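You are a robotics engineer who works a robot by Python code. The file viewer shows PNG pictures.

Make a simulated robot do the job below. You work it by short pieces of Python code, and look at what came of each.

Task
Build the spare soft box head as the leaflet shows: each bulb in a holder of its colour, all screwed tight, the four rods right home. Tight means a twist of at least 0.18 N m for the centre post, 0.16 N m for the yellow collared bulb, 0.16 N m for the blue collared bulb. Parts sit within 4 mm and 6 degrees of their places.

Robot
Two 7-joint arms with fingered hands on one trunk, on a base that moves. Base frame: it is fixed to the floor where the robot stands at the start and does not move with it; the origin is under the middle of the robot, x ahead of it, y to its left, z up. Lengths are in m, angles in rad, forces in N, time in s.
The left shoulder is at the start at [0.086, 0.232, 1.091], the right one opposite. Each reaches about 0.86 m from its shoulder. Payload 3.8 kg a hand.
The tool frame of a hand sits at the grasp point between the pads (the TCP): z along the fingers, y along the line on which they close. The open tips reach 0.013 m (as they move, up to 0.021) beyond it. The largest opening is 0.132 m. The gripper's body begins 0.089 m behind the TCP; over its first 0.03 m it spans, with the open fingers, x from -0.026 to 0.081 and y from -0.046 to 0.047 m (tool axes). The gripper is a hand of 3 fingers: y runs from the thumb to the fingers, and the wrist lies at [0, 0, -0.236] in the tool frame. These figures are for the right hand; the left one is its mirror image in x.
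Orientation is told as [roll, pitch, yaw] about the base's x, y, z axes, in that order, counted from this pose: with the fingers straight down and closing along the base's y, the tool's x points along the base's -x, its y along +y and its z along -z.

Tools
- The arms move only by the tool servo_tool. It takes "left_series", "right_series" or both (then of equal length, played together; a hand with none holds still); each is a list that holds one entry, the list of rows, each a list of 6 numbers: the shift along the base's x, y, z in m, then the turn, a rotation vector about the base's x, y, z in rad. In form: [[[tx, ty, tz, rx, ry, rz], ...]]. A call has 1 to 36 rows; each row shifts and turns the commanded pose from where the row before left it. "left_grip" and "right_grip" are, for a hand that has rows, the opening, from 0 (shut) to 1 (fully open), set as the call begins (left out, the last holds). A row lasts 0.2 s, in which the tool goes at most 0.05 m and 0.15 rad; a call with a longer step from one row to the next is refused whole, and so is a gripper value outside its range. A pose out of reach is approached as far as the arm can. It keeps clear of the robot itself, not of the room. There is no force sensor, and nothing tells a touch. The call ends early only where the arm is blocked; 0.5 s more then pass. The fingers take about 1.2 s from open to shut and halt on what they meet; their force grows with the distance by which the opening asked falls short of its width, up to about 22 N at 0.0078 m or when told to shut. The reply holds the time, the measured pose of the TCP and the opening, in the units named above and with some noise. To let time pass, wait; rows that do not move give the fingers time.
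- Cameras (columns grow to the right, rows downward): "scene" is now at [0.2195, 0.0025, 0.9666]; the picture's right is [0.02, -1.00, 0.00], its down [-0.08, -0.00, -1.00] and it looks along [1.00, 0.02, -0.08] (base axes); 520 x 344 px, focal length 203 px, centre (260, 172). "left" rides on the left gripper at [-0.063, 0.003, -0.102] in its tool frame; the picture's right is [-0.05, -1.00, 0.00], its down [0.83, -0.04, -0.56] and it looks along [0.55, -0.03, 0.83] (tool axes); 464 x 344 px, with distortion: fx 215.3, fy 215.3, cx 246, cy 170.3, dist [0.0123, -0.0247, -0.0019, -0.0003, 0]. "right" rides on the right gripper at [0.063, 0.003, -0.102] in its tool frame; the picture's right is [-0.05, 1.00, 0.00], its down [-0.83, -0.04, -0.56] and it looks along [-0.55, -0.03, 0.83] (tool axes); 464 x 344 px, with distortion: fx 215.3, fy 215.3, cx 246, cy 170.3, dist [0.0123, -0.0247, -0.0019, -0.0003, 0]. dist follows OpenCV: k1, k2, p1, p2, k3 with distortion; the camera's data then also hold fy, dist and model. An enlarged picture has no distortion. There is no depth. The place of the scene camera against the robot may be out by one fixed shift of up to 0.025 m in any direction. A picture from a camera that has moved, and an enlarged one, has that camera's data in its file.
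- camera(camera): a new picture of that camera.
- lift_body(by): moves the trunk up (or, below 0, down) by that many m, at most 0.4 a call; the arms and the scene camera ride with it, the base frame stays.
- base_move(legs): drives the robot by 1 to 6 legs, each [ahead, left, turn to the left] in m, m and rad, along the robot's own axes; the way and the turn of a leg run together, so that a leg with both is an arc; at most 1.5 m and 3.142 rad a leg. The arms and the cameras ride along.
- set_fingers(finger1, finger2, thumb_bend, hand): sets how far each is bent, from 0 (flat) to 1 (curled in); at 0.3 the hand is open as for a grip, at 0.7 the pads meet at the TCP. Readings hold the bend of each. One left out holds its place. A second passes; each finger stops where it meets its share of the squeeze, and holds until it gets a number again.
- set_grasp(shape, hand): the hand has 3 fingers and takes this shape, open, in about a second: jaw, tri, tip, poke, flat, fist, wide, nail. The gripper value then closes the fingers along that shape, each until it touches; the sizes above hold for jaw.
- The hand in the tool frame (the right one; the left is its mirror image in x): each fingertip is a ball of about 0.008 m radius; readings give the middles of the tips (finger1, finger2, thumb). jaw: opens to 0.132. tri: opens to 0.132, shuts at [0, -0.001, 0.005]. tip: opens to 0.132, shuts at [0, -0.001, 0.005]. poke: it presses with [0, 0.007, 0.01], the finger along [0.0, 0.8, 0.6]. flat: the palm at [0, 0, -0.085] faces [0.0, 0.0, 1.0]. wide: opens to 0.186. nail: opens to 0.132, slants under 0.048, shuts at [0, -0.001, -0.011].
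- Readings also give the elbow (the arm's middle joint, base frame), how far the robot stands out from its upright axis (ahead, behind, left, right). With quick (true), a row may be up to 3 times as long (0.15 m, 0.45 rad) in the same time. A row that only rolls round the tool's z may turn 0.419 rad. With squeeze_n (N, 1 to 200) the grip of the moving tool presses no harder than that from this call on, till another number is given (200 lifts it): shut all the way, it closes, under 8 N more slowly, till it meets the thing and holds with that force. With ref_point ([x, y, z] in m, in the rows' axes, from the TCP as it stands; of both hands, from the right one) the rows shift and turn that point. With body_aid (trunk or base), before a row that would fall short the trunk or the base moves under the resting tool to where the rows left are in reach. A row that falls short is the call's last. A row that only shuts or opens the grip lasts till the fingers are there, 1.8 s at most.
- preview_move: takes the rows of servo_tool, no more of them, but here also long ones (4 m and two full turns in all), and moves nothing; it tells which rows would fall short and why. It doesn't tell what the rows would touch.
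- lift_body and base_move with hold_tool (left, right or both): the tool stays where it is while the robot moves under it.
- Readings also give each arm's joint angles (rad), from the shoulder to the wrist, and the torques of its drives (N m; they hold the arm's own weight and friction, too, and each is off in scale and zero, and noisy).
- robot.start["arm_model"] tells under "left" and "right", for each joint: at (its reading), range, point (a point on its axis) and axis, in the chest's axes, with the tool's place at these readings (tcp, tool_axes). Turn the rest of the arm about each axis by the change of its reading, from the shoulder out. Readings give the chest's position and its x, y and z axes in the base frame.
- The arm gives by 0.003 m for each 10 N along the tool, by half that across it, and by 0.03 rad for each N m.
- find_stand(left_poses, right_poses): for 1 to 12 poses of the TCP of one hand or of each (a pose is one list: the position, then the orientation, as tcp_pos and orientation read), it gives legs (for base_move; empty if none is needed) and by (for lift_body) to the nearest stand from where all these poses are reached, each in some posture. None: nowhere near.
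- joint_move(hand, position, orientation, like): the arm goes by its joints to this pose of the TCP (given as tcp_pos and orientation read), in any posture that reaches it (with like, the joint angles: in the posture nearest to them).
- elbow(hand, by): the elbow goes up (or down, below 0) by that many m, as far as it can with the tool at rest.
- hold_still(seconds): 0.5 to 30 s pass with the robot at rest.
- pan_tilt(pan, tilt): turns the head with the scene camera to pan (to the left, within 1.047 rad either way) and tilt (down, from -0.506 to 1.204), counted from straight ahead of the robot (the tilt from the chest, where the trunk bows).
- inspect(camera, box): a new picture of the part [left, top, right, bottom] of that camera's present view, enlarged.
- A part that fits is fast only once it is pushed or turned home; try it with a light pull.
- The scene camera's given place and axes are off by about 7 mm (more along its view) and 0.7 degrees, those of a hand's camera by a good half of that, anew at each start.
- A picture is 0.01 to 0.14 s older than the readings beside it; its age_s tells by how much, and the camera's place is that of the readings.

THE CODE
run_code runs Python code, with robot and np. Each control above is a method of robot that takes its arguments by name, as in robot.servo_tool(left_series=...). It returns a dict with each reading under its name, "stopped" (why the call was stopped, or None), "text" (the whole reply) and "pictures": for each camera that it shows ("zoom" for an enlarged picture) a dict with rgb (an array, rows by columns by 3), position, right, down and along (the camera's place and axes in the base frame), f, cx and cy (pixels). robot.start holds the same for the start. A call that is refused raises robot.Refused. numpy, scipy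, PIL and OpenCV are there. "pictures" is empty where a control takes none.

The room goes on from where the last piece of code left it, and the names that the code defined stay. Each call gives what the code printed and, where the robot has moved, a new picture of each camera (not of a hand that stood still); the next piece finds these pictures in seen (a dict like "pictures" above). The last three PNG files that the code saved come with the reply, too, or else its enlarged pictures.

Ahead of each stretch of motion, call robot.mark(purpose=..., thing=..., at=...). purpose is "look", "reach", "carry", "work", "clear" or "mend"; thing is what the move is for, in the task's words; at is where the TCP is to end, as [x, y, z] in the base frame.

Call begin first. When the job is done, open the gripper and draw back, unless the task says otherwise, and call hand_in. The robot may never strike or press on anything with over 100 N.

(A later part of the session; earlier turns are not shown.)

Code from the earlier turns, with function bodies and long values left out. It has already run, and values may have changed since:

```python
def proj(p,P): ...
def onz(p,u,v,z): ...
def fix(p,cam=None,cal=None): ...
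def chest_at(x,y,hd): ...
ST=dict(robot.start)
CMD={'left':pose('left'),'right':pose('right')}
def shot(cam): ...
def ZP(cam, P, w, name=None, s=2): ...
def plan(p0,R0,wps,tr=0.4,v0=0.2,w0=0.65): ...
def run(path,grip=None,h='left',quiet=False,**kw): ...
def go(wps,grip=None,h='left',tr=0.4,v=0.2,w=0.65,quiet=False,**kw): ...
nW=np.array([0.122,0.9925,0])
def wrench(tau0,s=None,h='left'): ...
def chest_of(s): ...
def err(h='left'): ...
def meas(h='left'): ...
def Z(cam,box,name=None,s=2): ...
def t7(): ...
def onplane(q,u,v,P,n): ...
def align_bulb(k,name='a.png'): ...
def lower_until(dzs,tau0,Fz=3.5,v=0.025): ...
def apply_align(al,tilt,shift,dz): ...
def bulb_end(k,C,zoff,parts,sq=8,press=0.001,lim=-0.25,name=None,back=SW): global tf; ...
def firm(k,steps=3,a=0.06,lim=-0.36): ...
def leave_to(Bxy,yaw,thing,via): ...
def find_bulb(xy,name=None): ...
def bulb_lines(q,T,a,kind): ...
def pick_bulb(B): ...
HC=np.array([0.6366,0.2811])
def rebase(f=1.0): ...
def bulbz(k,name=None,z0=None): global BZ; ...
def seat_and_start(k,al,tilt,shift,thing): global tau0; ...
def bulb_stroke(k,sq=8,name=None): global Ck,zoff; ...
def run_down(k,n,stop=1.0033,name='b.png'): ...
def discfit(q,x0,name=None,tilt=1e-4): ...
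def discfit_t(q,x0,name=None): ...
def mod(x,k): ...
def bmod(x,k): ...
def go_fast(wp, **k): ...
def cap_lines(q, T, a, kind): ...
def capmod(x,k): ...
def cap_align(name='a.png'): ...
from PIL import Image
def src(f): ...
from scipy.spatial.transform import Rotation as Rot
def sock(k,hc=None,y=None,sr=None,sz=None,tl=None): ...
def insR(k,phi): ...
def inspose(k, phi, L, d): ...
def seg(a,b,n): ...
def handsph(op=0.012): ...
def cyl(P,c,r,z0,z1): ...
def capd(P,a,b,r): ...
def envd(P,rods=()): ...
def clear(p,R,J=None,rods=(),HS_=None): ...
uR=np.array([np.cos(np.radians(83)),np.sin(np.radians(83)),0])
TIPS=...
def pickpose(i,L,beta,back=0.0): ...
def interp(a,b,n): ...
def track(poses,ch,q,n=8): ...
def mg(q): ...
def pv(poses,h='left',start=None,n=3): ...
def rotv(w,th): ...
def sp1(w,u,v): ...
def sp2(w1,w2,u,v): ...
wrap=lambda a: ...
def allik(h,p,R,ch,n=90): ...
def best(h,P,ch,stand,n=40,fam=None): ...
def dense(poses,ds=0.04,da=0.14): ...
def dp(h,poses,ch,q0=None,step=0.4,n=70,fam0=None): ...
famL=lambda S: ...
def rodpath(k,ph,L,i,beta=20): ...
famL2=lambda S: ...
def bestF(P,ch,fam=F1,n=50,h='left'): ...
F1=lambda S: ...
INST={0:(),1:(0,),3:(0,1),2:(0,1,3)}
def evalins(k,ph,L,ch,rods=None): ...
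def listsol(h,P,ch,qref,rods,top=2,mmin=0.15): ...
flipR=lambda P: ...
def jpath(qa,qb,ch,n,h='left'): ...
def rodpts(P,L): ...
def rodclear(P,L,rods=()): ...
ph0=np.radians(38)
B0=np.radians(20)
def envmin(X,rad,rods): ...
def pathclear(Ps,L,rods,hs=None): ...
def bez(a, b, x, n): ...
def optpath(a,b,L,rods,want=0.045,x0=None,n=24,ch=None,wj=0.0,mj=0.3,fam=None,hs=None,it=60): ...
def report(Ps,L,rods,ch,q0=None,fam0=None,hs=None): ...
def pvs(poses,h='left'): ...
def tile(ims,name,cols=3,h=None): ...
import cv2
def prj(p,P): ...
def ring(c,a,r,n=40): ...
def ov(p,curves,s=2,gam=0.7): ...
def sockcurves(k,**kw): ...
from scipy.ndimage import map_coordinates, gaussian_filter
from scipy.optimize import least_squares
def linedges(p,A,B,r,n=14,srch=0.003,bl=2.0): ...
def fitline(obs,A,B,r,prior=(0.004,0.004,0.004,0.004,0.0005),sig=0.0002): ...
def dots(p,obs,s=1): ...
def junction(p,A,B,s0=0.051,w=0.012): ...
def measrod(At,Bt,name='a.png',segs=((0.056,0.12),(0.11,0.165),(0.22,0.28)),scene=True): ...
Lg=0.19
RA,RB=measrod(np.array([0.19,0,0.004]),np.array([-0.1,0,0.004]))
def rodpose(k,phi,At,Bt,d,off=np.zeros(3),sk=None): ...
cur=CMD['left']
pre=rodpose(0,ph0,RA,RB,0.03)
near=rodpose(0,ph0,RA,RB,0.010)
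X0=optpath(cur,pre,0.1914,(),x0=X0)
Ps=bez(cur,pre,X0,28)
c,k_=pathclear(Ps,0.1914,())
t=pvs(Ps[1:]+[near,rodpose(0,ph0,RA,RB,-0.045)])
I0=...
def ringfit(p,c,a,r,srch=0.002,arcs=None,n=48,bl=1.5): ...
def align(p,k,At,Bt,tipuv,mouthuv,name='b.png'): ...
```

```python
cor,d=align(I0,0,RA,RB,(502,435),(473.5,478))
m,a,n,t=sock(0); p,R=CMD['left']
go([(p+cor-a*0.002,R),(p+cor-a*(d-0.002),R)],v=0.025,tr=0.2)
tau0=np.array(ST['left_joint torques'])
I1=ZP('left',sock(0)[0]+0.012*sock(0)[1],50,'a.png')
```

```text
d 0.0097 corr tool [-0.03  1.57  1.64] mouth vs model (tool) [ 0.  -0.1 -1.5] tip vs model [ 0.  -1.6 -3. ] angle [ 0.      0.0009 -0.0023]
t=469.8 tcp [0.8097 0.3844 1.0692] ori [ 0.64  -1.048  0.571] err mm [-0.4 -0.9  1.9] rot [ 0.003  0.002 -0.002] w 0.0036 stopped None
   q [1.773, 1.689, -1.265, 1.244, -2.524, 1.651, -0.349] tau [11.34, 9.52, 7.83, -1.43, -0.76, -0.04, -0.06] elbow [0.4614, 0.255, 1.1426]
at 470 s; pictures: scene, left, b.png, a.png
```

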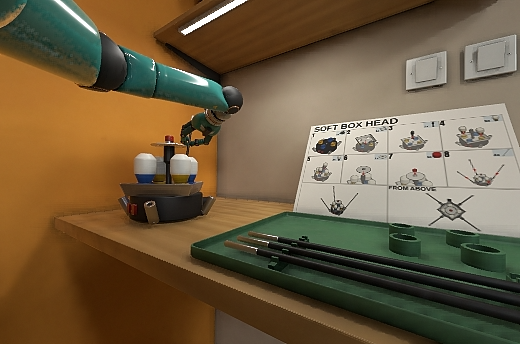

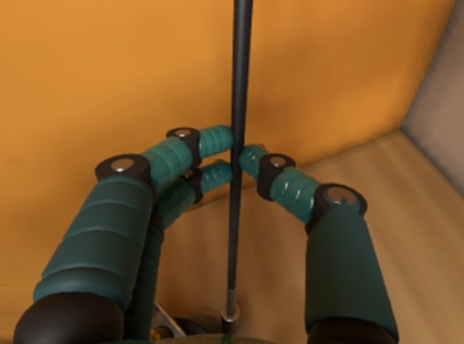

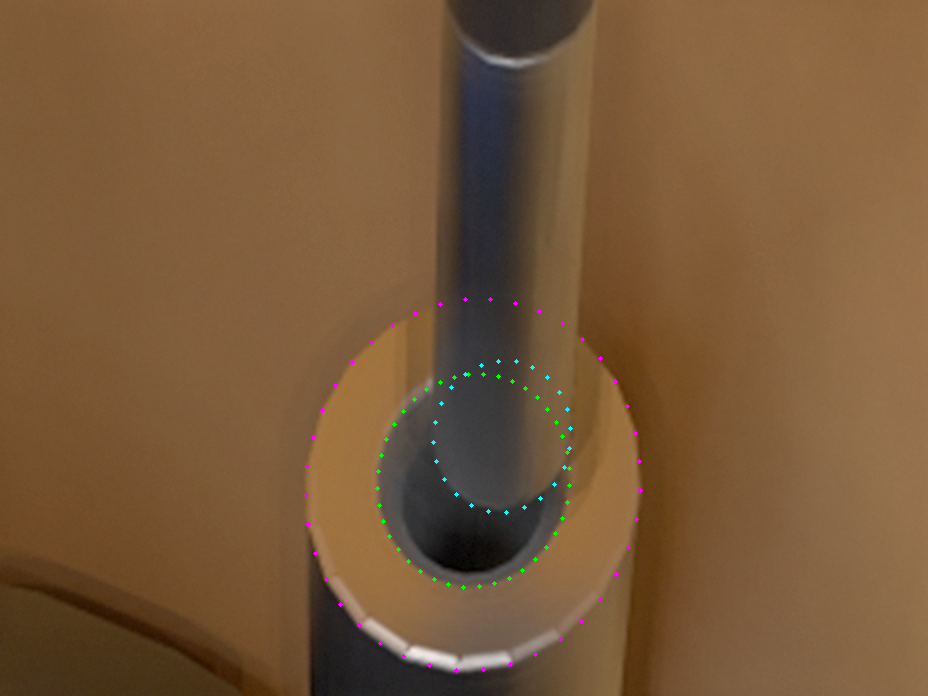

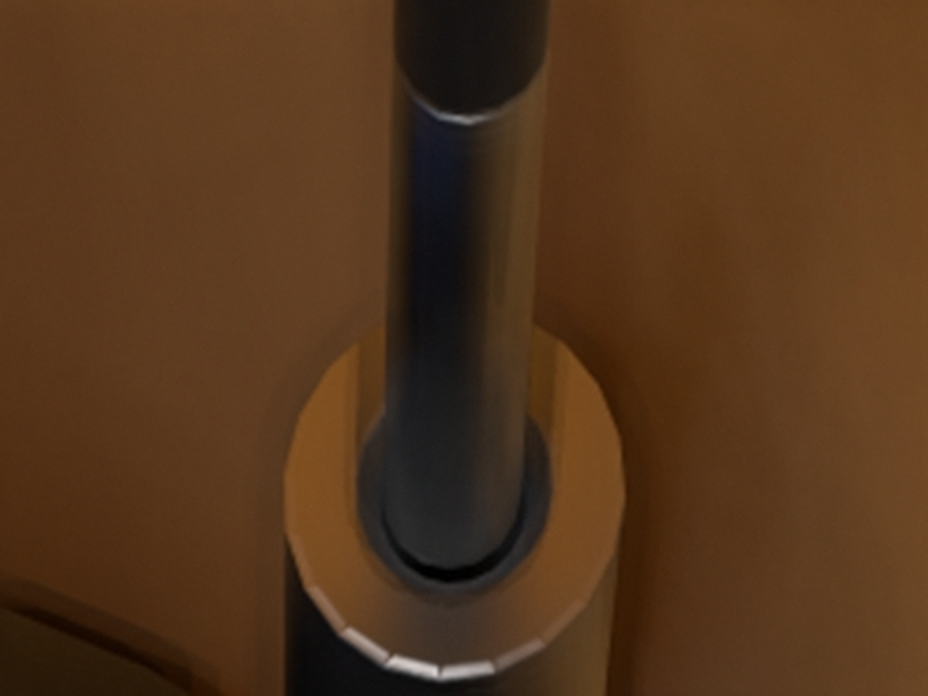

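```python
robot.mark(purpose='work',thing='first rod',at=[float(x) for x in CMD['left'][0]-a*0.044])
P_in,R_in=CMD['left']; M_in=meas()[0]
def push(dd,v=0.03):
    go([(P_in-a*dd,R_in)],v=v,tr=0.2,quiet=True); W=wrench(tau0); F=-W[:3]@a
    print('cmd %.1f moved %.1f F %.1f'%(dd*1000,(M_in-meas()[0])@a*1000,F),'lat',np.round(W[:3]@R_in,1)[1:],'M',np.round(W[3:]@R_in,2),ST['left_gripper_width']); return F
F=push(0.014)
if F<5: F=push(0.034,0.04)
I2=ZP('left',sock(0)[0]+0.012*sock(0)[1],50,'a.png')
```

```text
cmd 14.0 moved 14.1 F 0.7 lat [ 0.8 -0.6] M [ 0.13 -0.13 -0.03] 0.0036
cmd 34.0 moved 35.6 F -1.3 lat [-0.  -1.1] M [-0.18  0.3   0.02] 0.0036
at 472 s; pictures: scene, left, a.png
```

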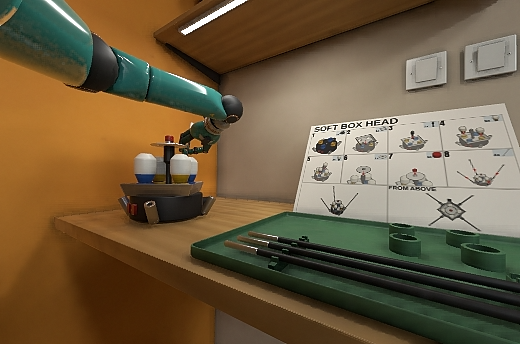

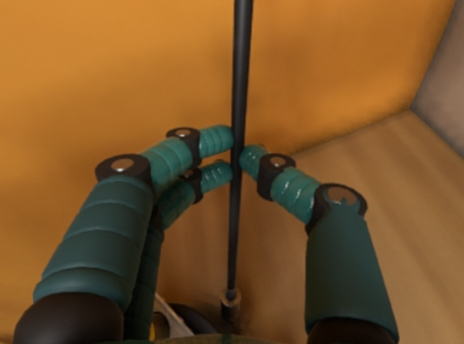

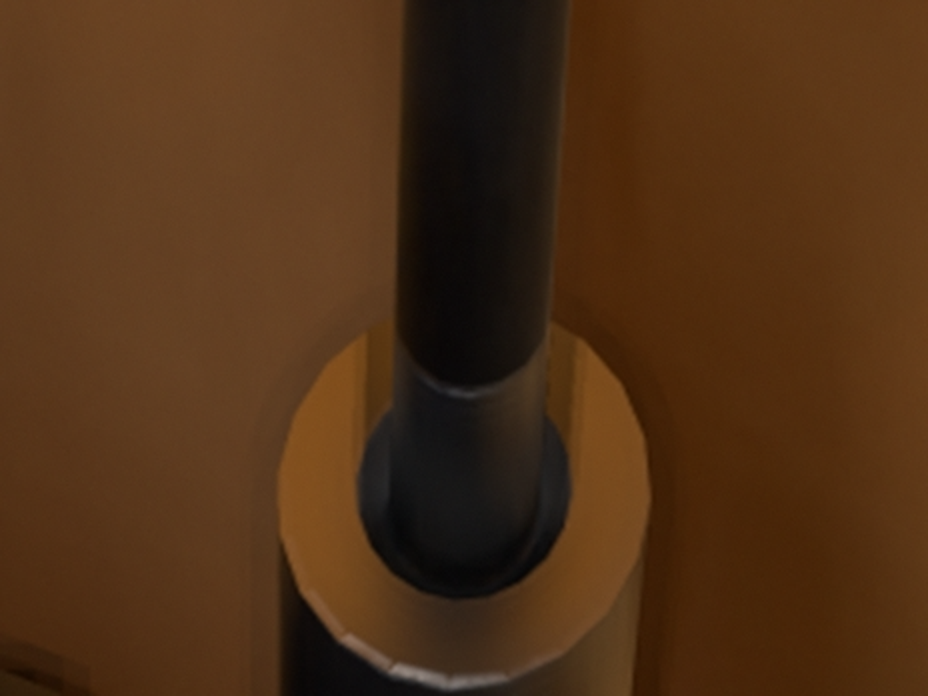

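```python
def baseref(): return ZP('scene',sock(2)[0]-0.01*sock(2)[1],60,None) if False else Z('scene',BOX)
uv=proj(fix(shot('scene')),sock(2)[0])[0]; BOX=[uv[0]-32,uv[1]-22,uv[0]+32,uv[1]+22]
def shiftpx(a_,b_):
    g=lambda p:cv2.cvtColor(p['rgb'],cv2.COLOR_RGB2GRAY).astype(np.float32)
    w=cv2.createHanningWindow(g(a_).shape[::-1],cv2.CV_32F); s,_=cv2.phaseCorrelate(g(a_),g(b_),w)
    dep=(sock(2)[0]-fix(a_)['position'])@fix(a_)['along']; return np.round(np.array(s)/a_['f']*dep*1000,2)
b0=baseref()
dd=0.034
while dd<0.052:
    dd+=0.003 if F<6 else 0.0015
    F=push(dd,0.015)
    if F>15: break
print('base shift mm',shiftpx(b0,baseref()))
I3=ZP('left',sock(0)[0]+0.012*sock(0)[1],50,'a.png')
```

```text
cmd 37.0 moved 37.7 F -0.5 lat [-0.3  0.8] M [-0.12  0.1  -0.04] 0.0036
cmd 40.0 moved 40.6 F 0.5 lat [2.8 0.3] M [ 0.55 -0.09  0.  ] 0.0036
cmd 43.0 moved 42.3 F 1.3 lat [2.1 0.7] M [ 0.31 -0.    0.03] 0.0036
cmd 46.0 moved 43.1 F 9.0 lat [1.7 1. ] M [ 0.15 -0.5  -0.03] 0.0036
cmd 47.5 moved 43.2 F 11.9 lat [1.2 0.8] M [-0.02 -0.67 -0.01] 0.0036
cmd 49.0 moved 43.2 F 14.8 lat [0.5 1. ] M [-0.29 -0.68  0.02] 0.0036
cmd 50.5 moved 44.5 F 17.3 lat [-0.3  0.2] M [-0.72 -0.77 -0.01] 0.0036
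base shift mm [0.03 0.34]
at 476 s; pictures: scene, left, a.png
```

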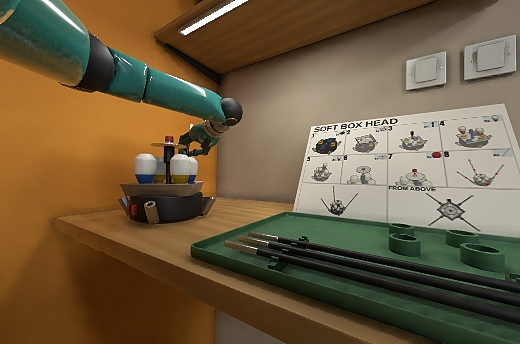

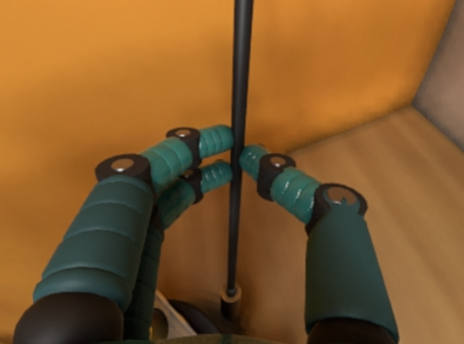

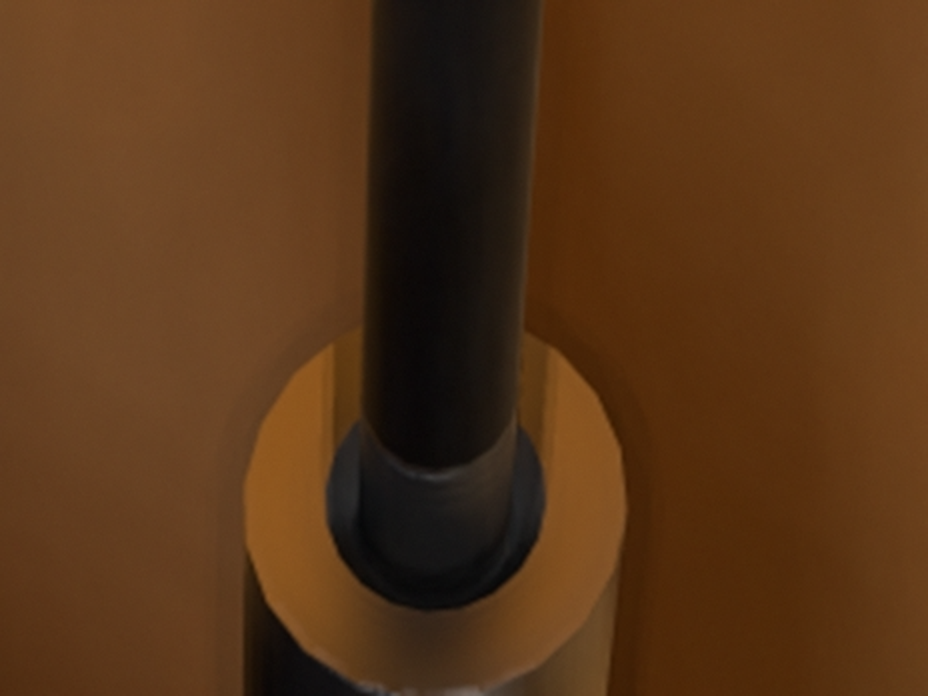

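```python
l1=Z('scene',[408,186,478,232],'b.png'); l2=Z('scene',[315,183,375,222],'c.png')
def expo(p,k):
    """exposed ferrule length from the hand picture"""
    m,a,n,t=sock(k); c,uv=ringfit(p,m,a,0.00575,srch=0.003,arcs=lambda d:d[1]>-20)
    return junction(p,c,c+a*0.2,s0=0.014,w=0.010),c
print(expo(I3,0))
F=push(0.0435,0.02); J0=ZP('left',sock(0)[0]+0.012*sock(0)[1],50); print(expo(J0,0))
F=push(0.0395,0.015); J1=ZP('left',sock(0)[0]+0.012*sock(0)[1],50,'a.png'); print(expo(J1,0))
```

```text
(np.float64(0.010333333333333333), array([0.7277, 0.3363, 0.8989]))
cmd 43.5 moved 43.0 F 2.0 lat [ 0.  -0.3] M [-0.36  0.23  0.04] 0.0036
(np.float64(0.01075), array([0.7288, 0.3369, 0.8981]))
cmd 39.5 moved 40.6 F -1.9 lat [-0.4  0.2] M [-0.11  0.38  0.02] 0.0036
(np.float64(0.012416666666666666), array([0.7279, 0.3363, 0.8988]))
at 478 s; pictures: scene, b.png, c.png, a.png
```

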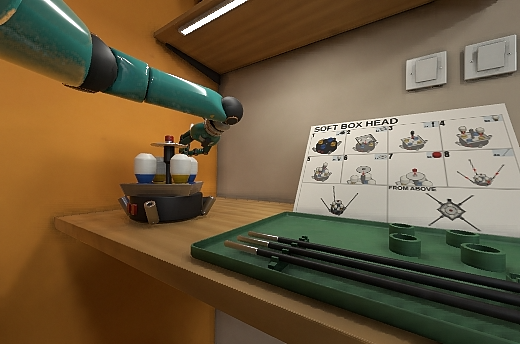

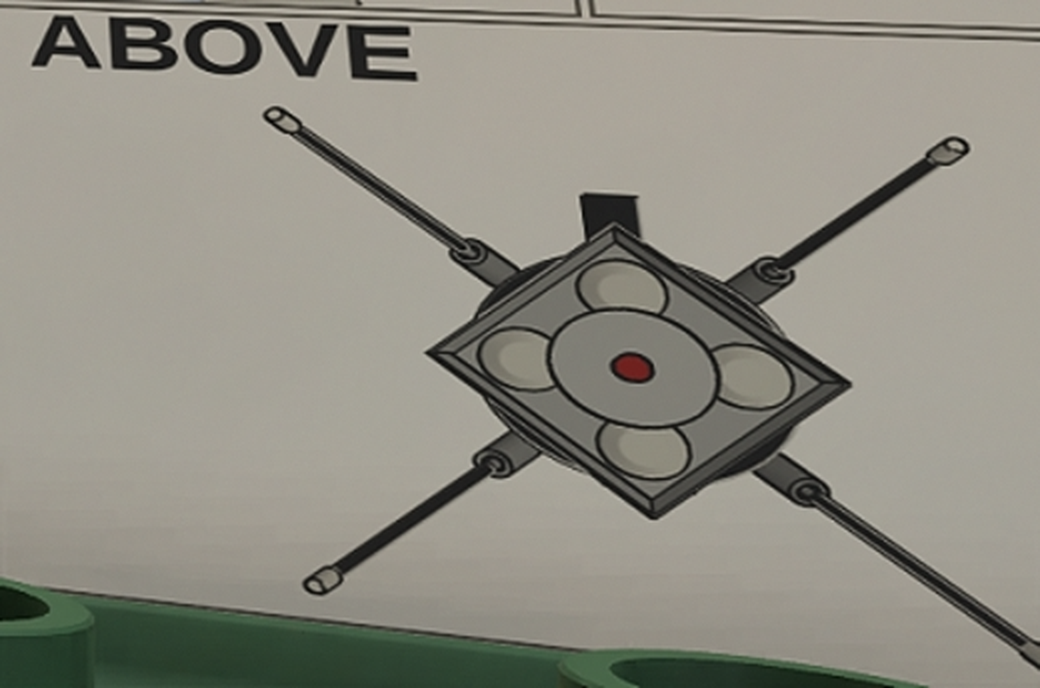

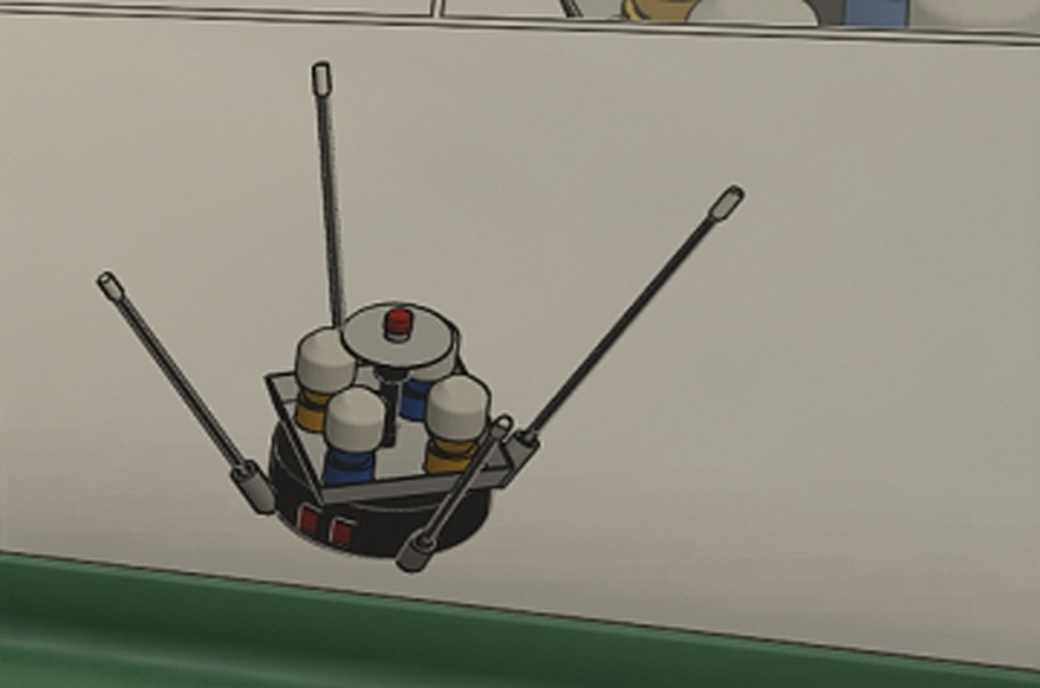

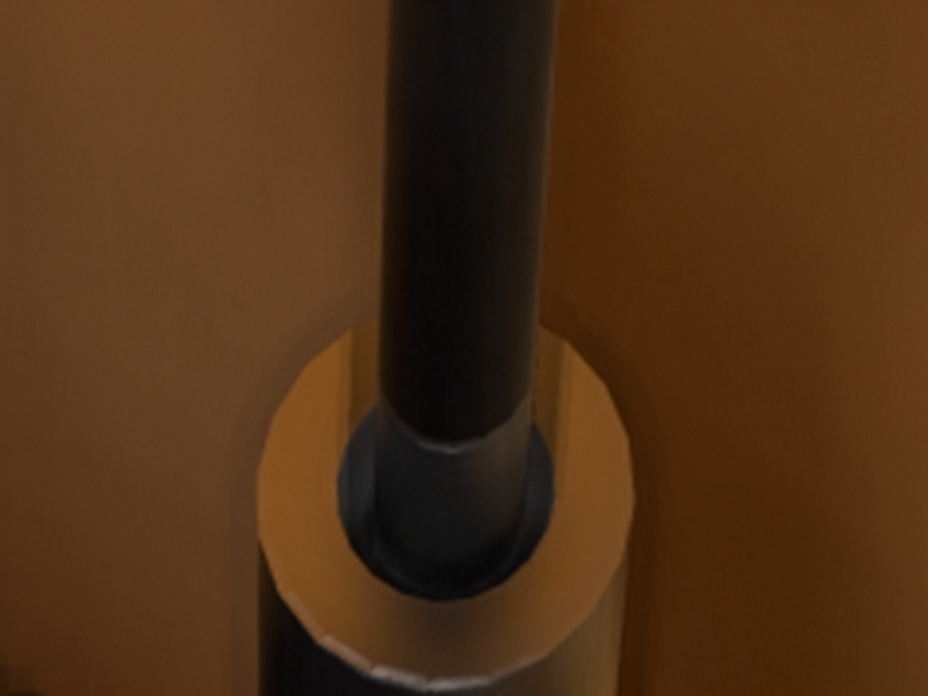

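```python
ims=[]
for k in (3,2):
    m_,a_,n_,t_=sock(k); p=ZP('scene',m_-0.02*a_,34 if k==3 else 42)
    cs=[ring(m_,a_,0.01,24),ring(m_-0.040*a_,a_,0.01,24),ring(m_-0.044*a_,a_,0.01,24)]
    ims+= [ov(p,cs,s=1)[:,200:850]]
tile(ims,'a.png',cols=2,h=688)
```

```text
at 478 s; pictures: a.png
```

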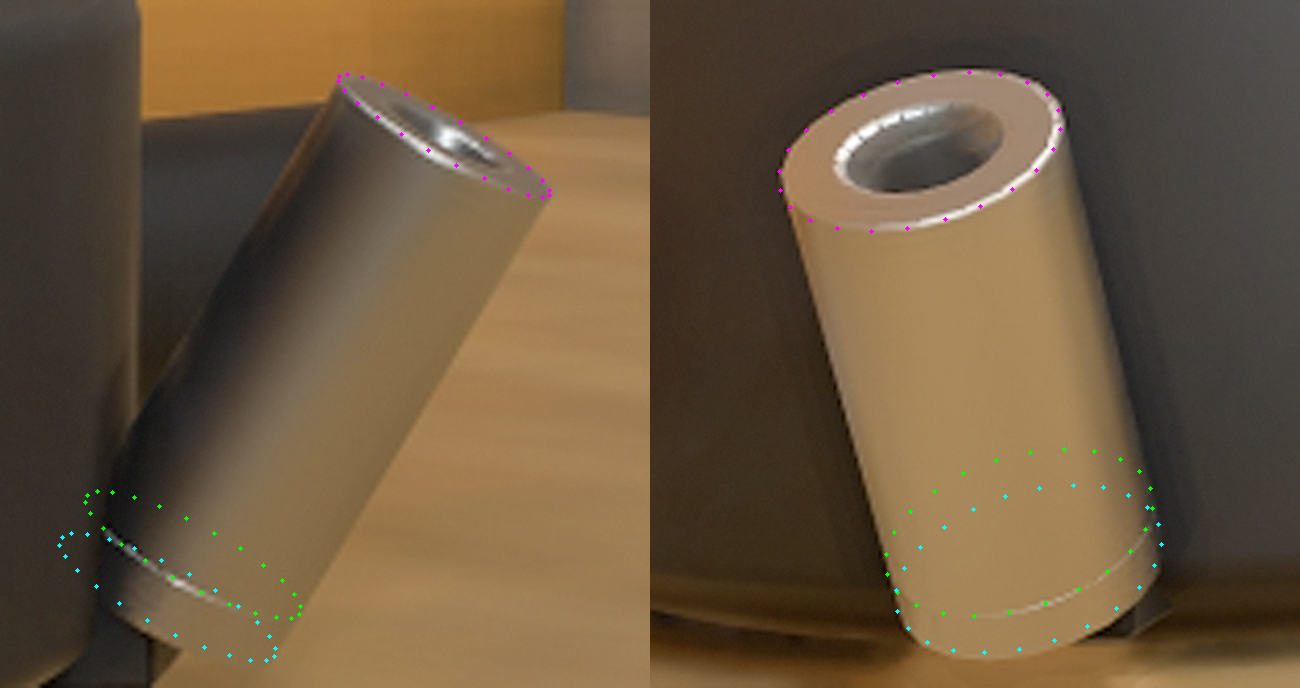

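```python
b0=baseref()
F=push(0.051,0.025); F=push(0.0565,0.012)
print('base shift mm',shiftpx(b0,baseref()))
J0=ZP('left',sock(0)[0]+0.012*sock(0)[1],50,'b.png'); print(expo(J0,0))
F=push(0.044,0.03); F=push(0.0405,0.015)
J1=ZP('left',sock(0)[0]+0.012*sock(0)[1],50,'a.png'); print(expo(J1,0)); print('base shift mm',shiftpx(b0,baseref()))
```

```text
cmd 51.0 moved 43.6 F 18.8 lat [1.1 0.5] M [-0.23 -0.94 -0.  ] 0.0037
cmd 56.5 moved 49.0 F 18.3 lat [-1.9  1.6] M [-0.93 -0.79  0.02] 0.0026
base shift mm [-0.01  0.38]
(np.float64(0.01075), array([0.7287, 0.3358, 0.8985]))
cmd 44.0 moved 42.8 F -1.3 lat [0.5 0. ] M [0.05 0.25 0.07] 0.0028
cmd 40.5 moved 41.2 F -1.1 lat [2.7 0.5] M [0.41 0.23 0.05] 0.0028
(np.float64(0.017083333333333332), array([0.7277, 0.3363, 0.8989]))
base shift mm [-0.08  0.03]
at 482 s; pictures: scene, b.png, a.png
```

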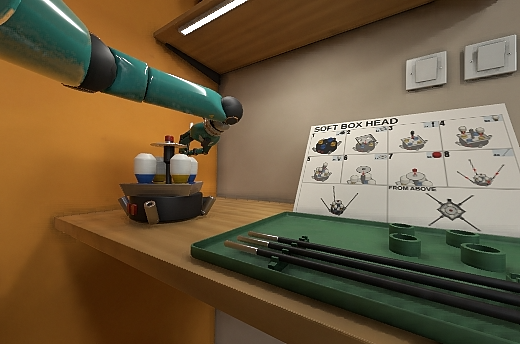

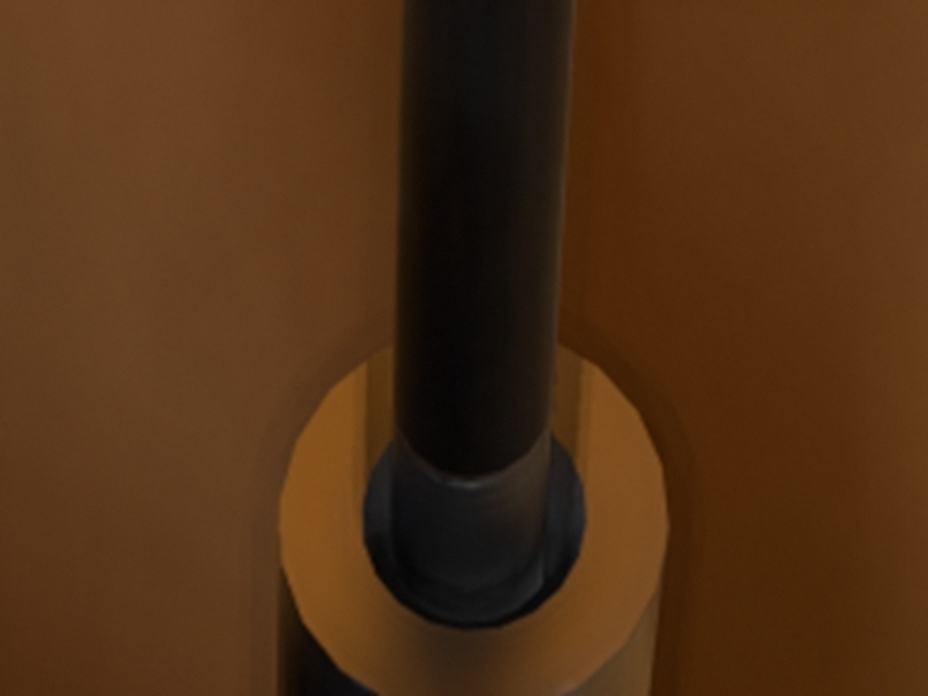

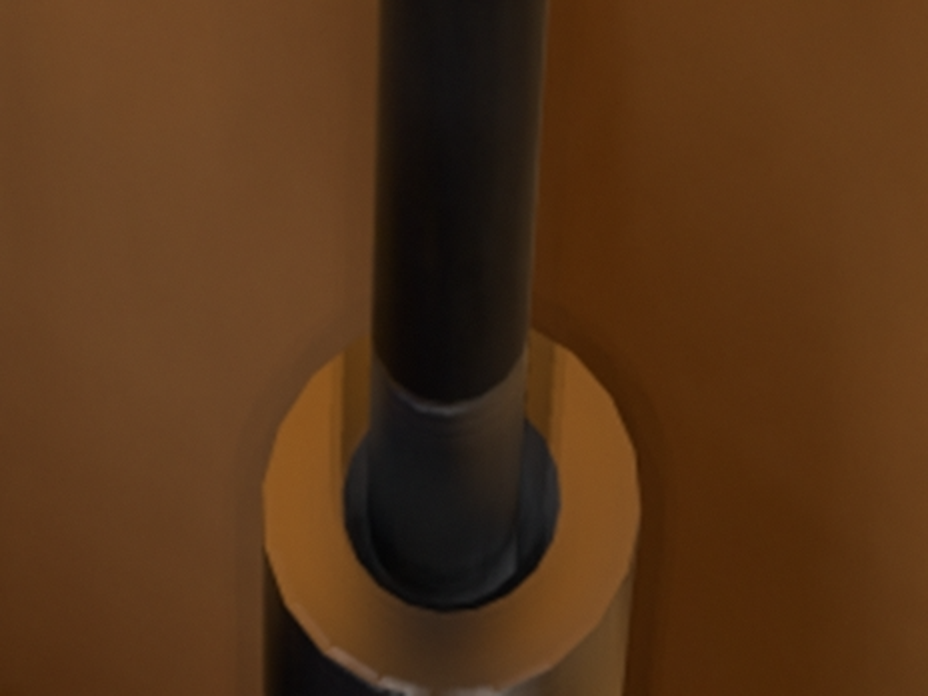

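```python
F=push(0.0515,0.025)
if F<5: F=push(0.053,0.015)
J0=ZP('left',sock(0)[0]+0.012*sock(0)[1],50); print(expo(J0,0))
p,R=CMD['left']; p1=p+a*0.002
back=(p1-R[:,2]*0.05+[0,0,0.015],R)
print(clear(*back,HS_=handsph(0.016)),clear(p1,R,HS_=handsph(0.016)))
robot.mark(purpose='clear',thing='first rod',at=[float(x) for x in back[0]])
run([(p1,R),(p1,R)]+plan(p1,R,[back],tr=0.3,v0=0.1),grip=0.2)
J1=ZP('left',sock(0)[0]+0.012*sock(0)[1],60,'a.png'); print(expo(J1,0))
```

```text
cmd 51.5 moved 47.6 F 9.4 lat [2.4 0.8] M [ 0.27 -0.51 -0.01] 0.0028
(np.float64(0.010833333333333334), array([0.7283, 0.3363, 0.8986]))
(0.05, 'disc') (0.025, 'b3')
t=485.1 tcp [0.7759 0.3282 1.06  ] ori [ 0.639 -1.048  0.572] err mm [ 0.  -0.4  0.4] rot [ 0.002  0.002 -0.002] w 0.0272 stopped None
   q [1.737, 1.724, -1.215, 1.511, -2.498, 1.845, -0.222] tau [11.55, 9.59, 8.59, -1.35, -0.72, 0.17, -0.11] elbow [0.4483, 0.2617, 1.142]
(np.float64(0.011416666666666665), array([0.7282, 0.337 , 0.8984]))
at 485 s; pictures: scene, left, a.png
```

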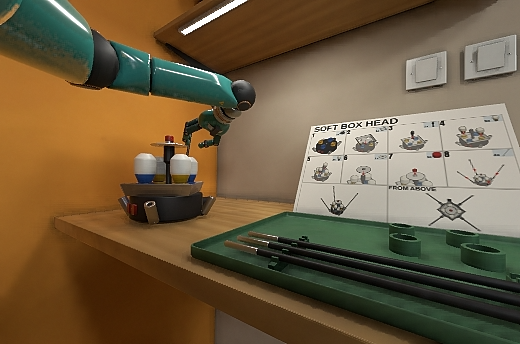

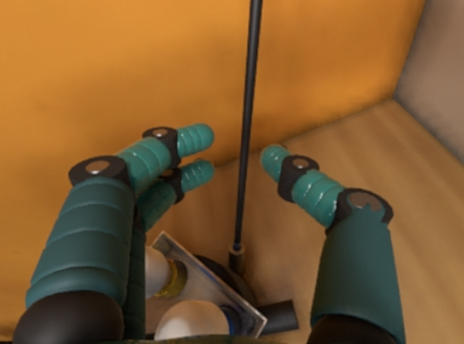

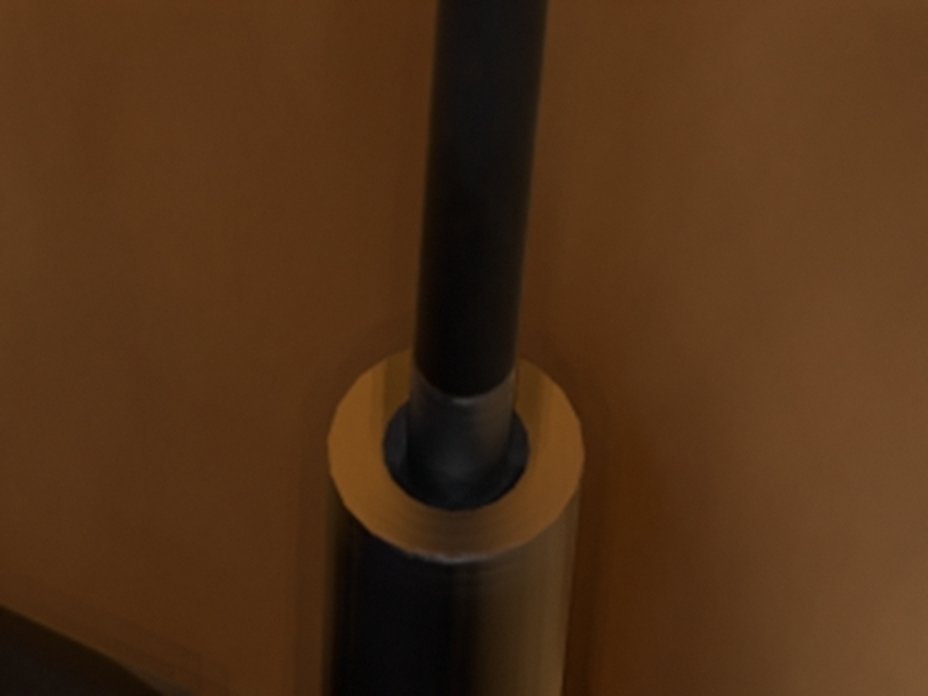

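```python
F3=lambda S:(S[:,0]>0.2)&(S[:,2]<0.9)&(S[:,5]<-0.35)&(S[:,4]<-0.5)&(S[:,6]<0.5)&(S[:,10]>0.92)
CAND={1:[(-45,0.18),(-55,0.165),(-65,0.155),(-80,0.15)],3:[(45,0.18),(55,0.165),(65,0.16),(80,0.15)],2:[(80,.15),(95,.15),(110,.15),(125,.15)]}
res=[]
for x in (-0.06,-0.02,0.02,0.06):
  for y in (-0.28,-0.22,-0.16):
    for hd in (-0.25,-0.12,0.0):
        ch=chest_at(x,y,hd); row=[min(bestF(pickpose(2,0.17,np.radians(20)),ch,F1)[0],bestF(pickpose(1,0.15,0),ch,F1)[0])]; phs=[]
        for k in (1,3,2):
            ms=[min(bestF(inspose(k,np.radians(ph),L,d),ch,F3 if k==2 else F1)[0] for d in (0.03,-0.04)) for ph,L in CAND[k]]
            row.append(max(ms)); phs.append(CAND[k][int(np.argmax(ms))][0])
        res.append((min(row),(x,y,hd),np.round(row,2),phs))
for r in sorted(res,key=lambda r:-r[0])[:16]: print(r[1:])
for k in (1,3,2): print(k,[(ph,L,clear(*inspose(k,np.radians(ph),L,-0.045),None,INST[k],handsph(0.014))) for ph,L in CAND[k]])
```

```text
((-0.06, -0.22, 0.0), array([0.42, 0.43, 0.74, 0.49]), [-45, 45, 110])
((-0.02, -0.22, 0.0), array([0.52, 0.38, 0.65, 0.45]), [-45, 45, 95])
((-0.06, -0.28, 0.0), array([0.38, 0.44, 0.91, 0.52]), [-45, 45, 110])
((-0.02, -0.28, 0.0), array([0.5 , 0.38, 0.94, 0.44]), [-45, 45, 95])
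((-0.06, -0.28, -0.12), array([0.47, 0.37, 1.02, 0.46]), [-45, 45, 95])
((-0.02, -0.28, -0.12), array([0.53, 0.45, 0.91, 0.37]), [-45, 45, 95])
((-0.06, -0.16, -0.12), array([0.46, 0.36, 0.53, 0.37]), [-45, 45, 95])
((-0.02, -0.22, -0.12), array([0.54, 0.36, 0.66, 0.37]), [-55, 45, 80])
((-0.06, -0.22, -0.25), array([0.53, 0.45, 0.74, 0.35]), [-45, 45, 80])
((-0.06, -0.22, -0.12), array([0.48, 0.35, 0.73, 0.4 ]), [-45, 45, 95])
((-0.06, -0.28, -0.25), array([0.52, 0.45, 0.9 , 0.35]), [-45, 45, 95])
((-0.02, -0.16, 0.0), array([0.52, 0.35, 0.48, 0.44]), [-45, 45, 95])
((-0.06, -0.16, 0.0), array([0.33, 0.41, 0.54, 0.48]), [-45, 45, 95])
((0.02, -0.22, 0.0), array([0.57, 0.33, 0.61, 0.35]), [-45, 45, 95])
((-0.02, -0.16, -0.12), array([0.53, 0.32, 0.49, 0.33]), [-45, 45, 80])
((0.06, -0.28, 0.0), array([0.34, 0.46, 0.69, 0.31]), [-45, 45, 95])
1 [(-45, 0.18, (0.025, 'b1')), (-55, 0.165, (0.035, 'b1')), (-65, 0.155, (0.036, 'b1')), (-80, 0.15, (0.038, 'b1'))]
3 [(45, 0.18, (0.025, 'b2')), (55, 0.165, (0.031, 'b2')), (65, 0.16, (0.03, 'b2')), (80, 0.15, (0.03, 'b2'))]
2 [(80, 0.15, (0.03, 'b1')), (95, 0.15, (0.042, 'b1')), (110, 0.15, (0.057, 'b1')), (125, 0.15, (0.065, 'b1'))]
at 485 s; pictures: none, as the robot has not moved
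```

```python
ch=chest_of(ST); cur=CMD['left']
w1=Z('left',[262,80,400,183],'a.png')
L1=0.17
hov=pickpose(3,L1,B0,0.04)
rv=Rot.from_matrix(hov[1]@cur[1].T).as_rotvec(); d=hov[0]-cur[0]
XA=optpath(cur,hov,None,(0,),want=0.05,x0=np.r_[-cur[1][:,2]*0.15,[0.02,0.1,0.08],rv/3,-rv/3]); print(np.round(XA,2))
PA=bez(cur,hov,XA,24); report(PA,None,(0,),ch,q0=np.array(ST['left_joint angles']))
print(pvs(PA[1:]+[pickpose(3,L1,B0)]))
```

```text
[-0.03 -0.19  0.01  0.08  0.17  0.05 -0.09  0.65 -0.77  0.11 -0.57  0.78]
dp 0.1798642196411464 0.6572642289713074
0 [0.776 0.329 1.06 ] 0.041 rod0 (array([ 1.95,  1.73, -1.48,  1.52, -2.45,  1.82, -0.18,  0.19]), array([0.45, 0.26, 1.16]))
2 [0.766 0.283 1.06 ] 0.051 disc (array([ 2.07,  1.77, -1.54,  1.68, -2.36,  1.83, -0.33,  0.18]), array([0.44, 0.26, 1.17]))
4 [0.752 0.239 1.057] 0.050 disc (array([ 2.19,  1.8 , -1.6 ,  1.81, -2.25,  1.82, -0.48,  0.18]), array([0.43, 0.27, 1.17]))
6 [0.736 0.196 1.049] 0.053 b3 (array([ 2.25,  1.81, -1.6 ,  1.91, -2.13,  1.82, -0.62,  0.19]), array([0.43, 0.27, 1.18]))
8 [0.717 0.155 1.038] 0.062 leaf (array([ 2.25,  1.81, -1.55,  1.98, -1.99,  1.8 , -0.75,  0.21]), array([0.42, 0.27, 1.18]))
10 [0.696 0.114 1.024] 0.053 leaf (array([ 2.25,  1.8 , -1.51,  2.04, -1.85,  1.77, -0.88,  0.23]), array([0.43, 0.27, 1.18]))
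12 [0.674 0.074 1.009] 0.063 leaf (array([ 2.25,  1.78, -1.49,  2.07, -1.7 ,  1.74, -1.  ,  0.27]), array([0.43, 0.26, 1.18]))
14 [0.651 0.034 0.992] 0.078 leaf (array([ 2.25,  1.73, -1.49,  2.08, -1.57,  1.69, -1.12,  0.32]), array([0.44, 0.25, 1.18]))
16 [ 0.627 -0.006  0.974] 0.093 leaf (array([ 2.25,  1.67, -1.5 ,  2.07, -1.44,  1.64, -1.25,  0.37]), array([0.46, 0.24, 1.19]))
18 [ 0.604 -0.045  0.957] 0.089 table (array([ 2.25,  1.59, -1.54,  2.04, -1.32,  1.58, -1.39,  0.42]), array([0.47, 0.22, 1.19]))
20 [ 0.581 -0.085  0.94 ] 0.073 table (array([ 2.25,  1.48, -1.58,  1.99, -1.2 ,  1.54, -1.55,  0.47]), array([0.5 , 0.19, 1.19]))
22 [ 0.559 -0.126  0.925] 0.055 table (array([ 2.19,  1.35, -1.55,  1.91, -1.09,  1.53, -1.72,  0.48]), array([0.52, 0.15, 1.18]))
24 [ 0.539 -0.167  0.912] 0.039 table (array([ 2.19,  1.19, -1.61,  1.79, -0.97,  1.52, -1.91,  0.48]), array([0.54, 0.11, 1.17]))
every row is in reach
at 485 s; pictures: scene, a.png
```

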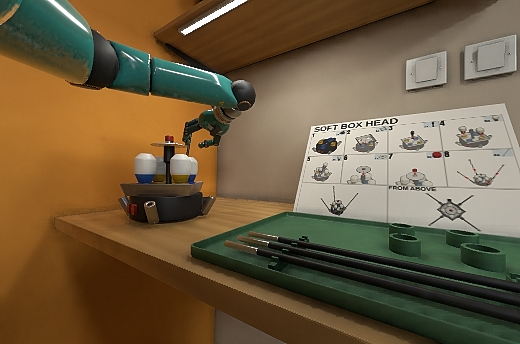

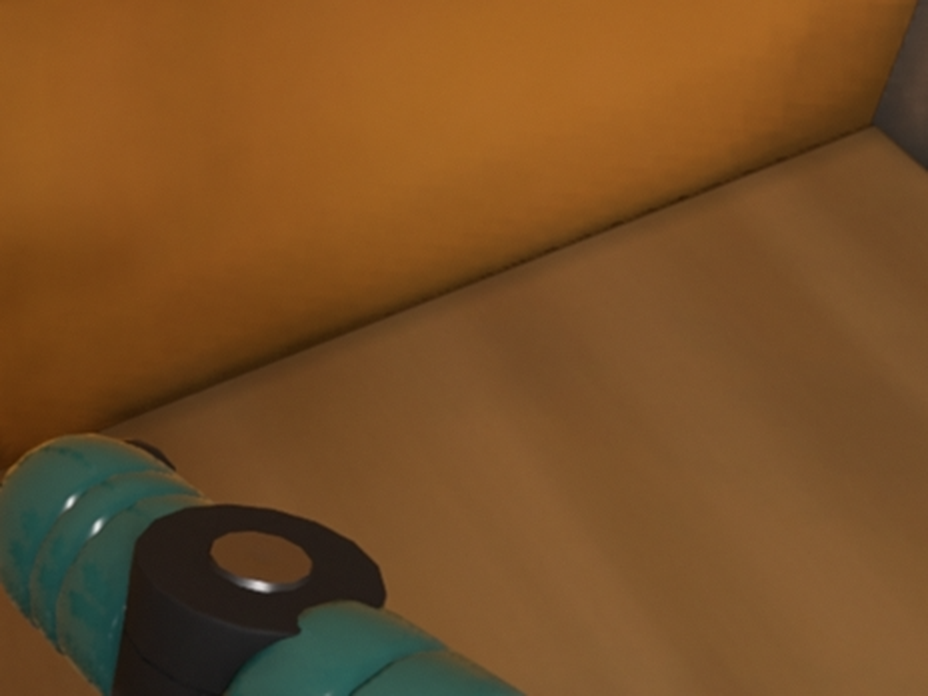

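```python
for uv in [(110,427),(490,275),(872,124)]:
    P=onz(fix(w1),*uv,0.853); print(np.round(P,3),'HC to wall',round((P[:2]-HC)@nW[:2],4))
robot.mark(purpose='reach',thing='second rod',at=[float(x) for x in pickpose(3,L1,B0)[0]])
go(PA[1:],grip=0.085,v=0.22,w=0.65)
def measlying(i,L,name='a.png'):
    T=TIPS[i]; hA=Z('left',[170,0,330,120]); hB=ZP('left',T-0.05*uR,110)
    A,B=T.copy(),T-0.26*uR
    for it in range(2):
        f=lambda s:A+(B-A)*s/0.26
        oo=[linedges(hA,f(L+0.02),f(min(L+0.07,0.26)),0.004),linedges(hB,f(0.055),f(0.07),0.004,n=5)+linedges(hB,f(0.09),f(L-0.04),0.004,n=10)]
        A,B,rr,e=fitline(sum(oo,[]),A,B,0.004,prior=(0.004,0.0002,0.004,0.0002,0.0003))
    j=junction(hB,A,B); print('rod',np.round(A,4),np.round(B,4),'r %.4f e %.5f junction %.4f'%(rr,e,j))
    tile([dots(p,o) for p,o in zip([hA,hB],oo)],name,cols=2,h=480)
    pm,Rm=meas(); At,Bt=(A-pm)@Rm,(B-pm)@Rm; d=(At-Bt)/np.linalg.norm(At-Bt); G=At-d*At[0]/d[0]
    print('in tool: at grip',np.round(G,4),'dir',np.round(d,4),'tip x %.4f'%At[0]); return G,d
G,dG=measlying(3,L1)
```

```text
[0.855 0.483 0.853] HC to wall 0.2272
[0.96  0.471 0.853] HC to wall 0.2277
[1.061 0.458 0.853] HC to wall 0.2276
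t=490.5 tcp [ 0.5397 -0.1657  0.912 ] ori [-0.349  0.007 -1.695] err mm [0.5 0.9 0.2] rot [ 0.007 -0.001 -0.002] w 0.0116 stopped None
   q [1.833, 1.134, -1.105, 1.78, -1.152, 1.768, -1.782] tau [17.96, 6.85, 8.72, -0.26, 0.15, -0.11, -0.04] elbow [0.5505, 0.1075, 1.0988]
rod [0.5459 0.0039 0.8705] [ 0.5136 -0.2541  0.8705] r 0.0038 e 0.00005 junction 0.0471
in tool: at grip [ 0.     -0.0006  0.0444] dir [1.     0.0036 0.0063] tip x 0.1686
at 491 s; pictures: scene, left, a.png
```

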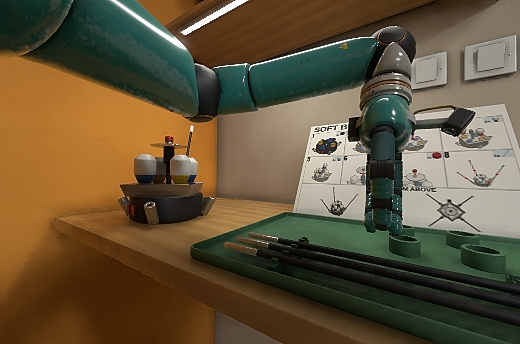

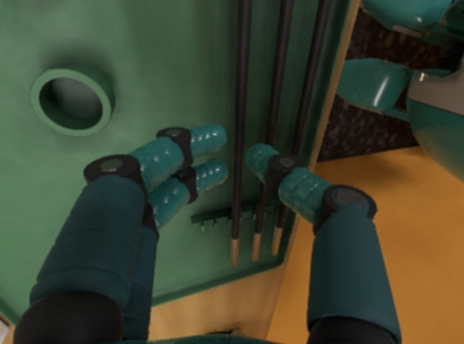

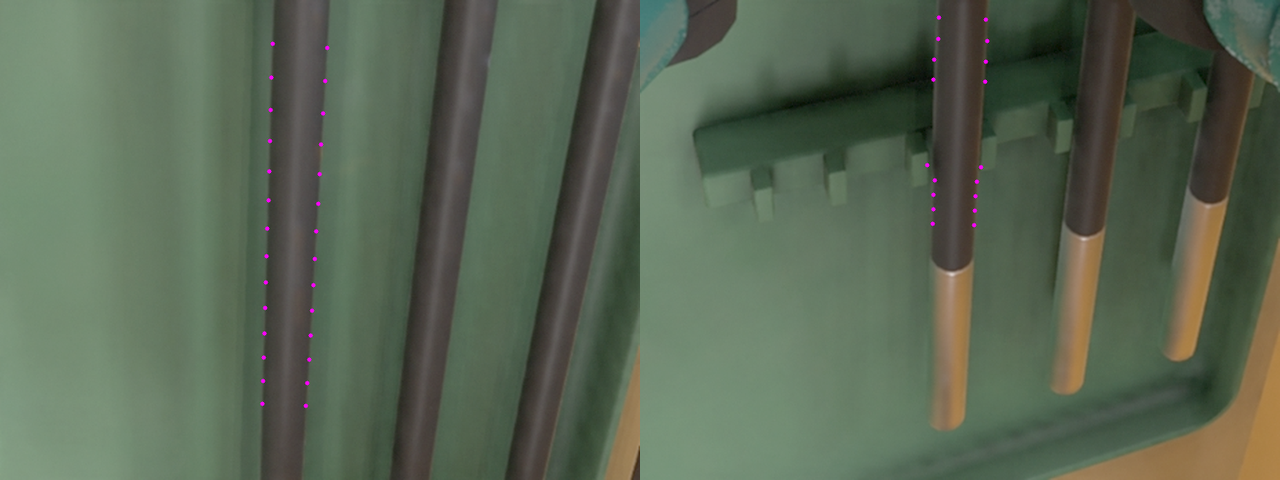

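```python
def pickrod(G,thing,dest):
    p,R=CMD['left']; tau0=np.array(ST['left_joint torques'])
    y=G[1]+0.0003; z=G[2]-0.0038
    go([(p+R@np.array([0,y,z-0.018]),R,0.07),(p+R@np.array([0,y,z-0.001]),R,0.035)],tr=0.3)
    W=wrench(tau0); print(W)
    if np.linalg.norm(W[:3])>6: return False
    p2=p+R@np.array([0,y,z])
    run([(p2,R),(p2,R)],grip=0.0,squeeze_n=200); print(ST['left_fingertips'])
    if not 0.0025<ST['left_gripper_width']<0.0095: return False
    robot.mark(purpose='carry',thing=thing,at=[float(x) for x in dest])
    go([(p2+[0,0,0.015],R,0.05),(p2+[0,0,0.065],R,0.12)],tr=0.3); print(ST['left_fingertips']); return True
ph1=np.radians(-50)
if pickrod(G,'second rod',inspose(1,ph1,L1,0)[0]):
    Lg=L1; RA,RB=measrod(np.array([L1,0,0.004]),np.array([-0.1,0,0.004]),segs=((0.056,0.11),(0.10,0.145),(0.2,0.27)))
```

```text
t=492.3 tcp [ 0.5268 -0.1644  0.8746] ori [-0.346  0.006 -1.693] err mm [ 1.3  0.5 -0.1] rot [ 0.006 -0.004 -0.   ] w 0.0116 stopped None
   q [1.792, 1.147, -1.152, 1.854, -1.192, 1.681, -1.763] tau [17.75, 6.04, 9.04, -0.65, 0.24, 0.08, -0.06] elbow [0.5495, 0.1166, 1.0846]
[ 0.48 -0.41  0.74  0.23  0.15 -0.1 ]
t=493.3 tcp [ 0.5253 -0.1656  0.8723] ori [-0.346  0.006 -1.693] err mm [ 0.2 -0.8 -1.5] rot [ 0.006 -0.004 -0.   ] w 0.0053 stopped None
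   q [1.791, 1.147, -1.154, 1.855, -1.194, 1.677, -1.759] tau [16.97, 6.04, 8.84, 0.08, 0.28, -0.02, -0.07] elbow [0.5495, 0.1166, 1.0846]
[[-0.0128, 0.0087, 0.0052], [0.0125, 0.0088, 0.0054], [0.0002, -0.0096, 0.003]]
t=494.8 tcp [ 0.5256 -0.1661  0.9386] ori [-0.344  0.004 -1.693] err mm [ 0.5 -1.3 -0.2] rot [ 0.003 -0.006 -0.   ] w 0.0054 stopped None
   q [1.89, 1.159, -1.087, 1.824, -1.089, 1.791, -1.723] tau [17.48, 6.0, 8.92, -0.83, 0.31, 0.09, -0.05] elbow [0.548, 0.1131, 1.1127]
[[-0.0128, 0.0087, 0.0052], [0.0125, 0.0088, 0.0054], [0.0002, -0.0096, 0.003]]
r 0.0039 res 0.00004 junction [0.0476 0.0493]
tip in tool [ 0.1717 -0.      0.0067] dir [0.9998 0.0024 0.0209] at grip [ 0.     -0.0004  0.0031]
at 495 s; pictures: scene, left, a.png
```

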